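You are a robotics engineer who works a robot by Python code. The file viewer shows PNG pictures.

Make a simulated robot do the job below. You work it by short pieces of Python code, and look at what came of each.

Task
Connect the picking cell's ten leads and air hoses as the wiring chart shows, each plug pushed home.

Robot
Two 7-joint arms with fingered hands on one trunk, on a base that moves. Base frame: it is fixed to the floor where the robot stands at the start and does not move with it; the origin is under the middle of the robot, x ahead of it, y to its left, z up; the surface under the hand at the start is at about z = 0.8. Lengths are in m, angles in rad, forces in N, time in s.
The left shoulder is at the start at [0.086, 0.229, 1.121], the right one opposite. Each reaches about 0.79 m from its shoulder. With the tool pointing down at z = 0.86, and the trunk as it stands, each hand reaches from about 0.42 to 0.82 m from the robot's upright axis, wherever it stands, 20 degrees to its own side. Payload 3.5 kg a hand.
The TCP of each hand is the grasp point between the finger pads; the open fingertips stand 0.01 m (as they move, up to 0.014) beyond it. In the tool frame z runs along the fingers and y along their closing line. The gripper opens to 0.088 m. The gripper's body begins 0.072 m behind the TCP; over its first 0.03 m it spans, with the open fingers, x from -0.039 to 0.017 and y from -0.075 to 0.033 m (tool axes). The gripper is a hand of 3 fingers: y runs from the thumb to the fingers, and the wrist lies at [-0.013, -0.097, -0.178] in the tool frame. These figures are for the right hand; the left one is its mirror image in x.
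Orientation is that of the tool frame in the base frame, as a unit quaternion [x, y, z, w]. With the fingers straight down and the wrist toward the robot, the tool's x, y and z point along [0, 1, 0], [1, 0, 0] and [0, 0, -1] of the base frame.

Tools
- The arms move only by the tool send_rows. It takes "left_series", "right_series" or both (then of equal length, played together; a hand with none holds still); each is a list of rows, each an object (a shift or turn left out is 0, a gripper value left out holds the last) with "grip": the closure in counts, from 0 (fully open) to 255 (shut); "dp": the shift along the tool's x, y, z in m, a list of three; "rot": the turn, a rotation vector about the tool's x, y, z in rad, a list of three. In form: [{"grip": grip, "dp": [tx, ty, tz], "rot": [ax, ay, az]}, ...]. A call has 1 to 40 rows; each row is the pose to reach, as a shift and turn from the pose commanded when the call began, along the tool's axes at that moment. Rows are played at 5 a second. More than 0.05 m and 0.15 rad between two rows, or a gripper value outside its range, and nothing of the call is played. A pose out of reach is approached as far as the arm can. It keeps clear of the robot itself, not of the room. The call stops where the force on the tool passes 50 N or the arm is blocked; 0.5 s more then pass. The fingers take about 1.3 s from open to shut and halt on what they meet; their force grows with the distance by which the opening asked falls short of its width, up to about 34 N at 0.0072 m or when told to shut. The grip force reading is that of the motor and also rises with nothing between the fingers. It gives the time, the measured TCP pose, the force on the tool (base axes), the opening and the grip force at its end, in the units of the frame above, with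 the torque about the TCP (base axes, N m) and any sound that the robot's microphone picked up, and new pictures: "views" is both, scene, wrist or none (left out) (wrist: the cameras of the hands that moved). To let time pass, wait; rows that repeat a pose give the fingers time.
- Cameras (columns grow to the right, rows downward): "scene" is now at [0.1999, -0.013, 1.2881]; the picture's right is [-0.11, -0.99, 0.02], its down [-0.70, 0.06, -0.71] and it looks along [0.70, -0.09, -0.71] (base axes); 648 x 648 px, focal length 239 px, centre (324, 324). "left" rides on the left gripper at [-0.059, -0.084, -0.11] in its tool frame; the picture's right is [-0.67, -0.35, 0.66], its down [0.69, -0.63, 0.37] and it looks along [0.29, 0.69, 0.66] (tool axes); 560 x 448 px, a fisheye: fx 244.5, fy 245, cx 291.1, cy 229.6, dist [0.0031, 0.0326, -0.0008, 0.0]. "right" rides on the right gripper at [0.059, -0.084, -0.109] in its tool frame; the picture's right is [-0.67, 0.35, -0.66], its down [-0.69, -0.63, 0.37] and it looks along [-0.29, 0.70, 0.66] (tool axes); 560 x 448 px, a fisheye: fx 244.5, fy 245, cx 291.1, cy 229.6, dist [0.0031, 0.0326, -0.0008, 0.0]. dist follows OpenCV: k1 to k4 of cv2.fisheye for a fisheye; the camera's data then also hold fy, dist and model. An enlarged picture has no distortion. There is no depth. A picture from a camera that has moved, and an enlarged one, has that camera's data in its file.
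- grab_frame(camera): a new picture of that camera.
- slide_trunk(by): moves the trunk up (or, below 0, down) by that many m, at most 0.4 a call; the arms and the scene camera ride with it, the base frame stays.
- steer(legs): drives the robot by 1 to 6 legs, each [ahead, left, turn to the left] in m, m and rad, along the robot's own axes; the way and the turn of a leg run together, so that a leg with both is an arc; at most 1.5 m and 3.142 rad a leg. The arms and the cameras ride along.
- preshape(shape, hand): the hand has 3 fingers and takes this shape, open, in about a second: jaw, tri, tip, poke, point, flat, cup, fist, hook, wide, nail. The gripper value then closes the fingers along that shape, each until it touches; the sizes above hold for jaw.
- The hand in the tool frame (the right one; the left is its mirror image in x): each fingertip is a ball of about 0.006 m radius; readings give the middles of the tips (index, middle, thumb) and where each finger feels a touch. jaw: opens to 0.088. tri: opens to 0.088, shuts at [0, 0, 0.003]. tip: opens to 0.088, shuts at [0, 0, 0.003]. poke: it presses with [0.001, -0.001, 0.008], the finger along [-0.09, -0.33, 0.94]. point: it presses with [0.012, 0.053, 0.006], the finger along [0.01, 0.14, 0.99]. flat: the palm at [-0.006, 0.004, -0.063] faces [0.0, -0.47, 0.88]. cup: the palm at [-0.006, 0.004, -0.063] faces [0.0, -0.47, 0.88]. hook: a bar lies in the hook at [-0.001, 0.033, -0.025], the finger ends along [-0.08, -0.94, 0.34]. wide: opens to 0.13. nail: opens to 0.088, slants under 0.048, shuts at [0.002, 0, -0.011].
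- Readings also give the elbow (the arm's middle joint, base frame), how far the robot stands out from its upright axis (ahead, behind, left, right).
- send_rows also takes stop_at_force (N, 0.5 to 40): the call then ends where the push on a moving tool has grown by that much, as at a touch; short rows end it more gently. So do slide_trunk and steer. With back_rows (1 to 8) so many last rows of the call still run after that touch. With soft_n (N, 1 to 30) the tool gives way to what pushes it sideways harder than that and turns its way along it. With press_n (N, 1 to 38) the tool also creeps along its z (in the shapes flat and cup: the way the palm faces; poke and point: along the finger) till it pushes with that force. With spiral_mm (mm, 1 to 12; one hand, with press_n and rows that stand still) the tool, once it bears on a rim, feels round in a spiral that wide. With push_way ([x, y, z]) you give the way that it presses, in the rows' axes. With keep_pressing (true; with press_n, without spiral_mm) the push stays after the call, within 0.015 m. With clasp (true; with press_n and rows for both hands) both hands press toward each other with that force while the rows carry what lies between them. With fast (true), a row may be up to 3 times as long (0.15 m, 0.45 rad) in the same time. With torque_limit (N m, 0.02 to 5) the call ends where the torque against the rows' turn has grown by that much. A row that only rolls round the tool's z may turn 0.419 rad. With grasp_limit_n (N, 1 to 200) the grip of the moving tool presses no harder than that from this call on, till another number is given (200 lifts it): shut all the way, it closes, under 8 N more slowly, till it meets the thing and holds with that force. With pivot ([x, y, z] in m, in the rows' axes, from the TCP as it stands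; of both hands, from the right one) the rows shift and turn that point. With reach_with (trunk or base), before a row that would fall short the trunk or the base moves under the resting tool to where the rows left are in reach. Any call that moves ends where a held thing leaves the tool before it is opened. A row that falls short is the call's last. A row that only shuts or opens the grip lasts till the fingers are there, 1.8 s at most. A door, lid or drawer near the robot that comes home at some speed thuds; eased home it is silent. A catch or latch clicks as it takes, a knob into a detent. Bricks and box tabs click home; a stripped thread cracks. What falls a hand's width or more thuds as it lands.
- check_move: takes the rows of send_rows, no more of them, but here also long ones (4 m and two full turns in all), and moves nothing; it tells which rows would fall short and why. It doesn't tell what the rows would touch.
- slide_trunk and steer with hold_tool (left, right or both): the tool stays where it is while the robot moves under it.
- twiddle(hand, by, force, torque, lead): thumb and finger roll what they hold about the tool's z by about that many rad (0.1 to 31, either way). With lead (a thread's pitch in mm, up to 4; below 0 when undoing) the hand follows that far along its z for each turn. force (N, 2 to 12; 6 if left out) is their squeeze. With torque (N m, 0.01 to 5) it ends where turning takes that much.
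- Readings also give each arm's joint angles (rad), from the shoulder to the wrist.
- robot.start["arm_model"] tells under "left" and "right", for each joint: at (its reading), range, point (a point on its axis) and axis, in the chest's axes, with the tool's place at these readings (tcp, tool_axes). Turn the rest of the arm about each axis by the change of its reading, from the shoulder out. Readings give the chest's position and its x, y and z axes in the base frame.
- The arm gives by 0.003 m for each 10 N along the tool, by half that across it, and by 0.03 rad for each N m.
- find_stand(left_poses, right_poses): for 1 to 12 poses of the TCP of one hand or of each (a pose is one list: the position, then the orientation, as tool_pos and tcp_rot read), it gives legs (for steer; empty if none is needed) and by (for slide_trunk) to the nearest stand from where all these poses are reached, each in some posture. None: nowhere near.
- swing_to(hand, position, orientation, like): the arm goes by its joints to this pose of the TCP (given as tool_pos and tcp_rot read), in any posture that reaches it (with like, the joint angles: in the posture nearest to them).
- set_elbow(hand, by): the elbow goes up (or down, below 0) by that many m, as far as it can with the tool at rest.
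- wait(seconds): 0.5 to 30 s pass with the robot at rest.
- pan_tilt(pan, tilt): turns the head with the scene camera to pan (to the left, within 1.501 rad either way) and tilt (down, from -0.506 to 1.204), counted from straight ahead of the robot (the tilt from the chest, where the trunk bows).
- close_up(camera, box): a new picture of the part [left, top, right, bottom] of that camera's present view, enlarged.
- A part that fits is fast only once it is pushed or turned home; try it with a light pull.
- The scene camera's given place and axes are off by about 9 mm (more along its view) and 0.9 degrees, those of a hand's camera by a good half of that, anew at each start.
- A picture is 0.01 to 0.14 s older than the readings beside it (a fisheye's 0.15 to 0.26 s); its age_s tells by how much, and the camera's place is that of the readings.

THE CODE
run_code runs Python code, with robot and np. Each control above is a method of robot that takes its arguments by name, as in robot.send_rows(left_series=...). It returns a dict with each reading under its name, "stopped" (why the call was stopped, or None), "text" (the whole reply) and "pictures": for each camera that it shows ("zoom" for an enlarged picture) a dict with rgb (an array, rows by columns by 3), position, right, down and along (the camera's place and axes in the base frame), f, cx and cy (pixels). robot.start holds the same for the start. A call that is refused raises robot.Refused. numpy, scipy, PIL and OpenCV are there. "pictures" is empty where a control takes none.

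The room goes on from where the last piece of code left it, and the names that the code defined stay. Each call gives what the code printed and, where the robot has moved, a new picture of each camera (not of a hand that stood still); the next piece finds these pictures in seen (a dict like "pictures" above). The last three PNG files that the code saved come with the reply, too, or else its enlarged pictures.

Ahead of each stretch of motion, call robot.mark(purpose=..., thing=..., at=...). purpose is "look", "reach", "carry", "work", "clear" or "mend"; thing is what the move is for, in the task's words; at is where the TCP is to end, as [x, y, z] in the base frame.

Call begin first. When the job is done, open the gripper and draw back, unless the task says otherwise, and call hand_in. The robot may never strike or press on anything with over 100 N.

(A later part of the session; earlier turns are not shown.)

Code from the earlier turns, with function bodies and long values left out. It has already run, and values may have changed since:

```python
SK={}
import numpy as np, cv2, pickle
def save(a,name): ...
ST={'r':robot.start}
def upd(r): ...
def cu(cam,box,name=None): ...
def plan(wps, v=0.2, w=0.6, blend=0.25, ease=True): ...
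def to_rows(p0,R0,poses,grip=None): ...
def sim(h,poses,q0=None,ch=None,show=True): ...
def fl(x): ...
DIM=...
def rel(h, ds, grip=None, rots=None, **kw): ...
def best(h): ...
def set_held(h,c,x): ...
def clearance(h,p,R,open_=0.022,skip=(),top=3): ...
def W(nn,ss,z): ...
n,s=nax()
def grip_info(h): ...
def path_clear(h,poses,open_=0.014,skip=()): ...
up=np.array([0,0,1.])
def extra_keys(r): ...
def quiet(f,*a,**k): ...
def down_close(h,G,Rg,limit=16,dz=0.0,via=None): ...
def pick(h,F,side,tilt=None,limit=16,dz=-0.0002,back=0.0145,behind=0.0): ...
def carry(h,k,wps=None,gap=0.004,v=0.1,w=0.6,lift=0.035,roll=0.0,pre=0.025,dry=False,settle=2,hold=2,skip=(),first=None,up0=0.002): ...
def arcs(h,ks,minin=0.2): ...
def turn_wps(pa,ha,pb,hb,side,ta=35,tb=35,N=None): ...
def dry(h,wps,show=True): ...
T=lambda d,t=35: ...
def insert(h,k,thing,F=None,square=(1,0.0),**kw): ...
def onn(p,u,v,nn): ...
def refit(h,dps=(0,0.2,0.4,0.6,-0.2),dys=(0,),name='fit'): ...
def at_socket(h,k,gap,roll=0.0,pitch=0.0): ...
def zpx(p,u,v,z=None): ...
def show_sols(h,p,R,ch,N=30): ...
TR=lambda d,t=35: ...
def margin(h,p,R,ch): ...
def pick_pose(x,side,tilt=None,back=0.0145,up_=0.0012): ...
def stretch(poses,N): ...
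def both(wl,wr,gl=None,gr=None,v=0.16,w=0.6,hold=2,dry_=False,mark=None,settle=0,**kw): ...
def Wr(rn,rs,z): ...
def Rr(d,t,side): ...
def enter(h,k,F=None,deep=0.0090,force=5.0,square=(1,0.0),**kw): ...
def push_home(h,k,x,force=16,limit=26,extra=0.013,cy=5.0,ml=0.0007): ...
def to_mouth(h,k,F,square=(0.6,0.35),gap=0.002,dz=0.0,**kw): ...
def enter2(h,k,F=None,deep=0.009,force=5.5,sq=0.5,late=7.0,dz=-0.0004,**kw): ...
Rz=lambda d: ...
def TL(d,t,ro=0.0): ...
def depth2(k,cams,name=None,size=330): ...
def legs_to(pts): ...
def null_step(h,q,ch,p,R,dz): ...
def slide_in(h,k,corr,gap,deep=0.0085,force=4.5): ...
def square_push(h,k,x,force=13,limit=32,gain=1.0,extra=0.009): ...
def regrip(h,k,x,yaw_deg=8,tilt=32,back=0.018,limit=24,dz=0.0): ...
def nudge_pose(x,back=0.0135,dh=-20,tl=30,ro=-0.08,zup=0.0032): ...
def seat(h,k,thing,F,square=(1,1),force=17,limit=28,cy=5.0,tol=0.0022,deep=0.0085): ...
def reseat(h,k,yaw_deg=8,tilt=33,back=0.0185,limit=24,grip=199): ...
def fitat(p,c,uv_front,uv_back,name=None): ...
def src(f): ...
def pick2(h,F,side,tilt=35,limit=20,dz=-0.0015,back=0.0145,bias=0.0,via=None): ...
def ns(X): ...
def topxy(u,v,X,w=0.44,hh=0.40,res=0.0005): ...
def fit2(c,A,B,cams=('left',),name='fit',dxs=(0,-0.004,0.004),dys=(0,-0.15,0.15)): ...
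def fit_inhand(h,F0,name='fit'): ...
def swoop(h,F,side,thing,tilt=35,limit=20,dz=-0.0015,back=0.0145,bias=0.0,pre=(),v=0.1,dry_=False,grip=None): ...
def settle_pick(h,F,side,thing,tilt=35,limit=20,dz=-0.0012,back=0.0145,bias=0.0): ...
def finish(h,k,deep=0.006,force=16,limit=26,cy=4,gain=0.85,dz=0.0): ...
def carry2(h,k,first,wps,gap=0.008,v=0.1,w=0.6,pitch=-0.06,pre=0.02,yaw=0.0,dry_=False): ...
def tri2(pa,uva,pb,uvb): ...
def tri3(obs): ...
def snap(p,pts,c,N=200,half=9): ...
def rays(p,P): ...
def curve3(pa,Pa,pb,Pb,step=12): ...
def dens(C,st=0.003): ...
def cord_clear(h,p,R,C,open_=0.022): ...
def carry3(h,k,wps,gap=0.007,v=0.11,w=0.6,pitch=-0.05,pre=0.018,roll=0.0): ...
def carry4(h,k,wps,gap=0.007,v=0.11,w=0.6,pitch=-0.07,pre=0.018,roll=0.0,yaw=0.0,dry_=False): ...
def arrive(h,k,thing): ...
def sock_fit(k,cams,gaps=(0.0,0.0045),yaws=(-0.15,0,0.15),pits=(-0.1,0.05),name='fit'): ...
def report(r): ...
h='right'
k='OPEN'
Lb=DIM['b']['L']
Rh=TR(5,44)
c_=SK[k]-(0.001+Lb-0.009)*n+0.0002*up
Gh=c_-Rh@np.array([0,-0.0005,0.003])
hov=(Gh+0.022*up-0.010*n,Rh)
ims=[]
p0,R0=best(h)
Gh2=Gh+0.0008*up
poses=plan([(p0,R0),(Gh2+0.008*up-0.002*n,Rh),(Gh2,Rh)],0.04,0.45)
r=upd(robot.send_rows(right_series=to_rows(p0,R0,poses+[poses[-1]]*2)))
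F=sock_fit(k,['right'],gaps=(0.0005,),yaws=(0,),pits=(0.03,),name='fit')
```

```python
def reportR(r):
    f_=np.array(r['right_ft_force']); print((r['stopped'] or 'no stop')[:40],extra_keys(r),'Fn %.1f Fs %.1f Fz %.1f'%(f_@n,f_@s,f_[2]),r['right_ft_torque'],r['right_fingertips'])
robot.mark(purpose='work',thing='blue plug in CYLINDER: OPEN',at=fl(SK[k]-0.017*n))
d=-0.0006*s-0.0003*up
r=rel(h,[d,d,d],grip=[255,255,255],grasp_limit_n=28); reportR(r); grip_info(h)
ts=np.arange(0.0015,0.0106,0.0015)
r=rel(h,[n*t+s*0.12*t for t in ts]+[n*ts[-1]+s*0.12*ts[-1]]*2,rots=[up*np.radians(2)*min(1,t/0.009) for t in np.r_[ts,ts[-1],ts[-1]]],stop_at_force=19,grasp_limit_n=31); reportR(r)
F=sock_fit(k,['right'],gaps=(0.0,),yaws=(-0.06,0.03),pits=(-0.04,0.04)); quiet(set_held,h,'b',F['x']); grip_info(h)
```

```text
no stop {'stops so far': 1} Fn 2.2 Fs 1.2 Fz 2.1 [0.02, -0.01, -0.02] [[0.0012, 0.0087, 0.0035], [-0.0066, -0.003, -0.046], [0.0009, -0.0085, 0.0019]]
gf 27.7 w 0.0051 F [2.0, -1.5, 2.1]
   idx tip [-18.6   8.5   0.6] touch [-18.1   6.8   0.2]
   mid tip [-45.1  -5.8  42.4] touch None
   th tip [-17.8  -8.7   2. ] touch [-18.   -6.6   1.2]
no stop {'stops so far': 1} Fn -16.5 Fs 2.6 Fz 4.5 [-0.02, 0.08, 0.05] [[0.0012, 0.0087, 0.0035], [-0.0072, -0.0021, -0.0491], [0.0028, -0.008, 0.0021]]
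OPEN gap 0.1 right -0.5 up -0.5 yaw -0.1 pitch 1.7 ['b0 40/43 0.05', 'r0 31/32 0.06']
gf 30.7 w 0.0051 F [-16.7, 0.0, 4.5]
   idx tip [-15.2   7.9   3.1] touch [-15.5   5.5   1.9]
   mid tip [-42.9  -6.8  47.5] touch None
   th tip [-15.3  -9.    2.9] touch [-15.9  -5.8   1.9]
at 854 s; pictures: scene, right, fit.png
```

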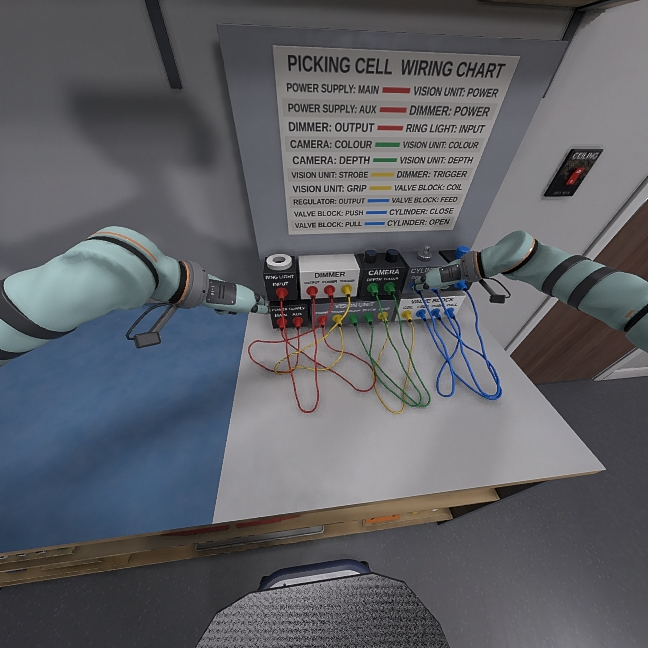

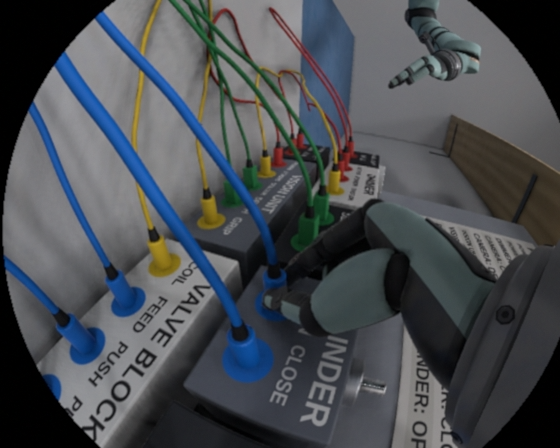

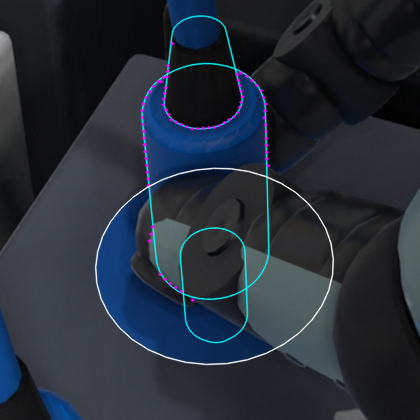

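```python
robot.mark(purpose='clear',thing='blue plug in CYLINDER: OPEN',at=fl(W(0.53,0.42,1.02)))
d=-0.006*n-0.0008*s+0.0005*up
r=rel(h,[d*0.6,d,d,d],rots=[up*np.radians(a_) for a_ in (-1,-2,-2,-2)],grip=[255,255,195,195]); reportR(r)
pr,Rr_=best('right'); pl,Rl_=best('left')
Pr=plan([(pr,Rr_),(pr+0.026*up-0.012*n,Rr_),(W(0.60,0.385,1.0),TR(3,40)),(W(0.52,0.43,1.02),TR(0,37))],0.13,0.55)
Pl=stretch([(pl,Rl_)]+plan([(pl,Rl_),(W(0.51,-0.10,1.02),T(-3,37))],0.08,0.5),len(Pr)+1)[1:]
rr=to_rows(pr,Rr_,Pr+[Pr[-1]]*3,195); rl_=to_rows(pl,Rl_,Pl+[Pl[-1]]*3,120)
for i in range(len(rr)):
    rr[i]['grip']=int(np.clip(195-32*(i-3),0,195)); rl_[i]['grip']=int(np.clip(120-20*(i+1),0,255))
print(len(rr),len(rl_),path_clear('right',Pr[2:],0.024,skip=('plug_OPEN',)),[x_['grip'] for x_ in rr])
c=robot.check_move(left_series=rl_,right_series=rr); print(c['text'][:80])
if 'every row is in reach' in c['text']:
    r=upd(robot.send_rows(left_series=rl_,right_series=rr)); print(r['stopped'],extra_keys(r),r['left_width'],r['right_width'])
```

```text
no stop {'stops so far': 1} Fn -0.1 Fs 0.5 Fz -0.8 [-0.01, 0.01, 0.02] [[0.0008, 0.0172, 0.0042], [-0.0071, -0.0018, -0.0427], [0.0014, -0.0176, 0.0029]]
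fix r301 [ 0.6  0.  -0.1  0.6  0.2 -1.1] ['CLOSE', 'PUSH', 'PULL', 'FEED', 'COIL', 'V_GRIP'] rms 0.21
fix l301 [-0.5 -2.5  0.5 -1.   0.4  0.9] ['D_OUT', 'D_POW', 'MAIN', 'AUX', 'V_POW', 'V_STR', 'V_COL'] rms 0.20
13 13 [(28, 'th', 'plug_CLOSE'), (35, 'th2', 'plug_CLOSE'), (38, 'th', 'units'), (40, 'idx', 'units')] [195, 195, 195, 195, 163, 131, 99, 67, 35, 3, 0, 0, 0]
every row is in reach
left fingertips at the last pose, as now bent (base frame)
None {'stops so far': 1} 0.0792 0.0809
at 859 s; pictures: scene, right, left, 3100_zoom.png, 3101_zoom.png, 3102_zoom.png
```

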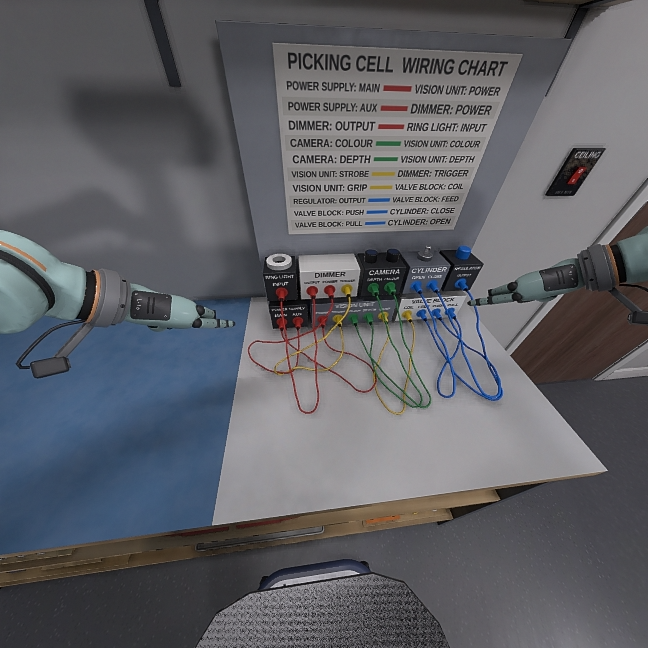

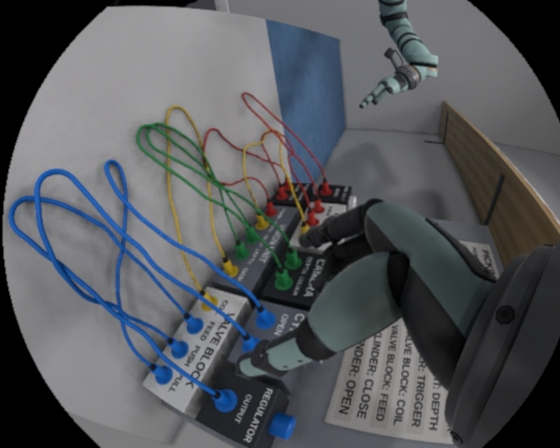

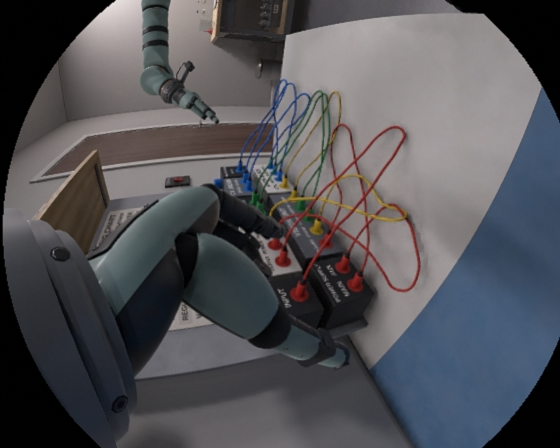

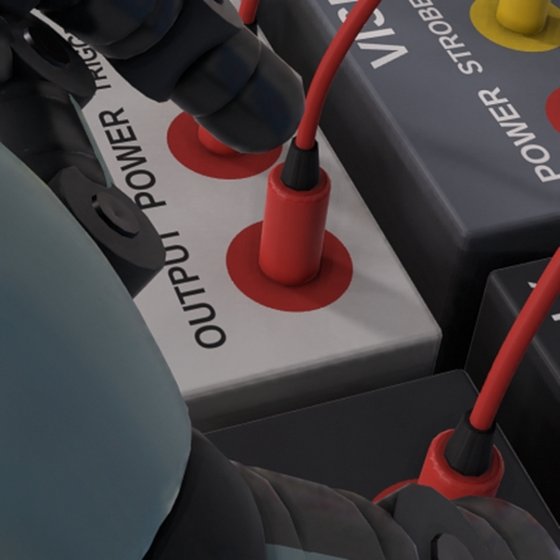

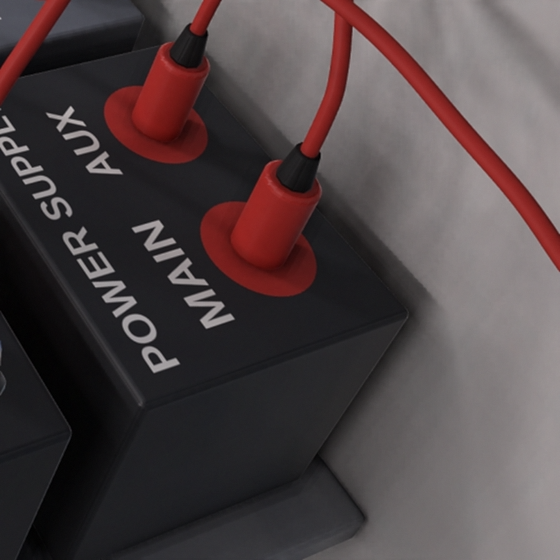

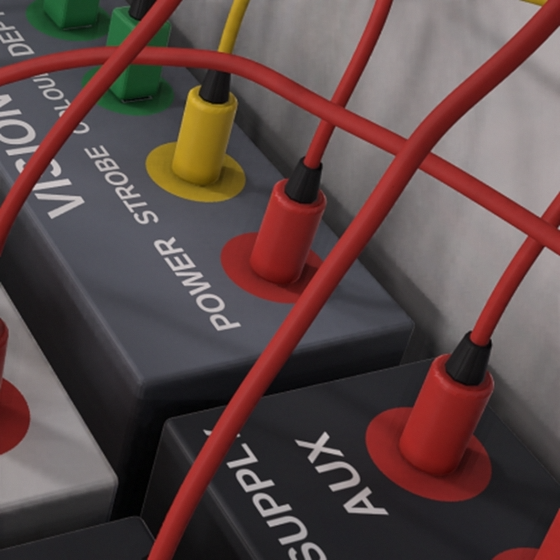

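```python
for kk in ['MAIN','AUX','V_POW','V_STR','RING','D_OUT','D_POW']:
    try: depth2(kk,['scene','left'])
    except Exception as e: print(kk,'failed',e)
for kk in ['D_TRIG','V_COL','V_DEP','V_GRIP','C_DEP','C_COL','COIL','FEED','PUSH','PULL','OPEN','REG']:
    try: depth2(kk,['scene','right'])
    except Exception as e: print(kk,'failed',e)
depth2('CLOSE',['scene','left']); depth2('OPEN',['left'])
cu('scene',[395,265,535,405],'z1'); cu('right',[0,130,300,430],'z2'); cu('scene',[240,235,510,430],'z3')
```

```text
MAIN gap 0.1 mm  yaw -0.5 pitch -0.2 ['b0 37/61 0.19', 'r0 36/42 0.12', 'b1 63/76 0.09', 'r1 39/39 0.07']
AUX gap -0.0 mm  yaw -1.1 pitch 0.8 ['b0 46/52 0.08', 'r0 35/42 0.10', 'b1 57/61 0.03', 'r1 37/37 0.04']
V_POW gap 0.3 mm  yaw -4.4 pitch -0.7 ['b0 42/53 0.17', 'r0 42/42 0.09', 'b1 37/44 0.03', 'r1 25/33 0.06']
V_STR gap 0.1 mm  yaw -0.4 pitch -0.0 ['b0 35/56 0.24', 'r0 42/42 0.09', 'b1 43/47 0.02', 'r1 29/30 0.11']
RING gap 0.3 mm  yaw -1.3 pitch 2.5 ['b0 55/77 0.15', 'r0 25/28 0.13', 'b1 65/70 0.09', 'r1 37/38 0.08']
D_OUT gap -0.0 mm  yaw -0.9 pitch -0.7 ['b0 43/73 0.19', 'r0 29/32 0.07', 'b1 58/72 0.09', 'r1 43/44 0.07']
D_POW gap 0.6 mm  yaw 0.2 pitch 3.1 ['b0 46/68 0.16', 'r0 28/28 0.08', 'b1 52/55 0.06', 'r1 2/10 0.80']
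D_TRIG gap -0.2 mm  yaw -2.0 pitch 1.8 ['b0 47/77 0.19', 'r0 33/33 0.07', 'b1 33/36 0.07', 'r1 45/45 0.06']
V_COL gap 0.3 mm  yaw 2.1 pitch 1.1 ['b0 39/54 0.08', 'r0 43/43 0.04', 'b1 56/60 0.08', 'r1 17/17 0.04']
V_DEP gap 0.0 mm  yaw 0.3 pitch -0.3 ['b0 38/52 0.06', 'r0 43/43 0.06', 'b1 51/54 0.07', 'r1 41/41 0.06']
V_GRIP gap -0.1 mm  yaw -1.0 pitch 0.9 ['b0 41/50 0.12', 'r0 28/28 0.06', 'b1 37/43 0.02', 'r1 38/38 0.05']
C_DEP gap 0.1 mm  yaw 0.8 pitch 0.4 ['b0 35/49 0.06', 'r0 33/33 0.06', 'b1 55/57 0.06', 'r1 40/41 0.04']
C_COL gap 0.3 mm  yaw -0.6 pitch 0.3 ['b0 44/52 0.09', 'r0 30/31 0.06', 'b1 48/52 0.05', 'r1 33/35 0.04']
COIL gap 0.1 mm  yaw -1.4 pitch 0.9 ['b0 37/51 0.22', 'r0 42/42 0.06', 'b1 32/42 0.11', 'r1 39/45 0.08']
FEED gap 0.0 mm  yaw -0.4 pitch -0.5 ['b0 37/52 0.18', 'r0 36/38 0.08', 'b1 55/69 0.13', 'r1 39/39 0.07']
PUSH gap 0.8 mm  yaw -0.1 pitch -1.2 ['b0 45/55 0.10', 'r0 38/39 0.07', 'b1 60/75 0.09', 'r1 38/38 0.07']
PULL gap 0.4 mm  yaw -0.5 pitch -0.7 ['b0 31/53 0.09', 'r0 38/39 0.06', 'b1 61/76 0.10', 'r1 37/37 0.07']
OPEN gap 0.2 mm  yaw -0.8 pitch 1.4 ['b0 40/61 0.20', 'r0 37/38 0.10', 'b1 54/79 0.07', 'r1 38/38 0.05']
REG gap 0.2 mm  yaw -0.1 pitch 0.6 ['b0 36/44 0.04', 'r0 29/32 0.07', 'b1 65/78 0.06', 'r1 35/36 0.09']
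CLOSE gap 0.7 mm  yaw -1.9 pitch 0.8 ['b0 37/52 0.11', 'r0 38/38 0.08', 'b1 49/51 0.04', 'r1 32/41 0.12']
OPEN gap 0.3 mm  yaw -1.8 pitch 1.9 ['b0 42/57 0.06', 'r0 40/40 0.04']
at 912 s; pictures: z1.png, z2.png, z3.png
```

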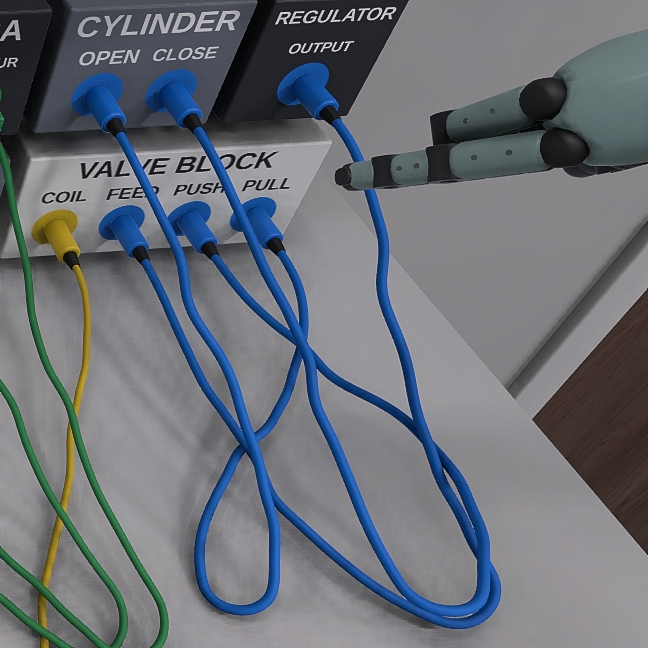

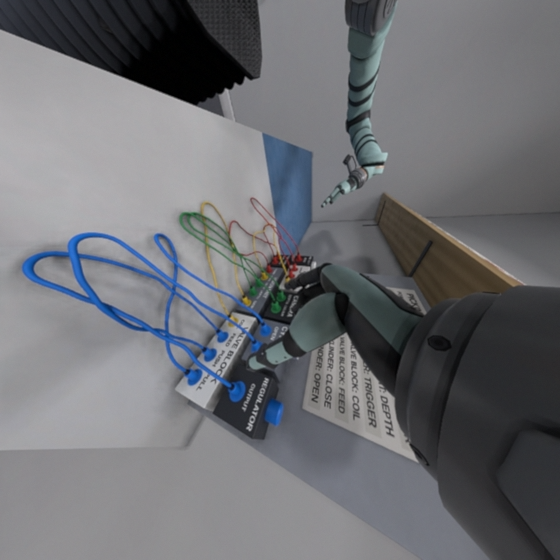

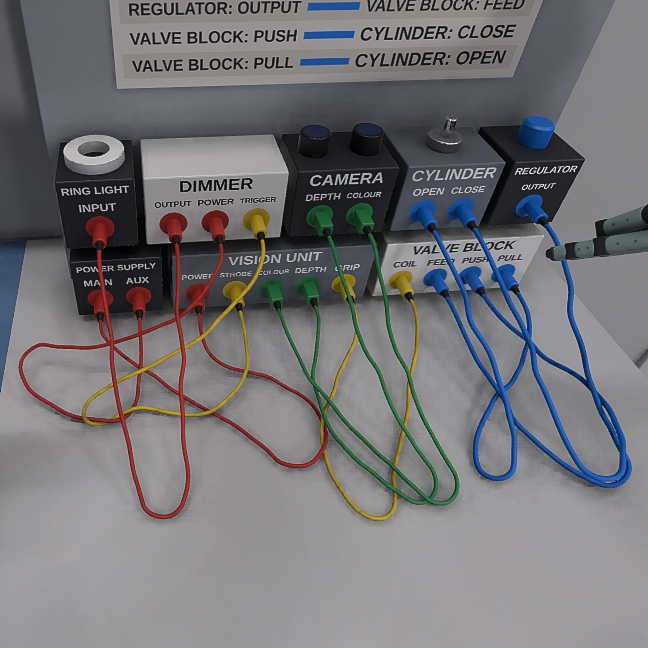

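Request:
hand_in()

```text
Handed in.
```

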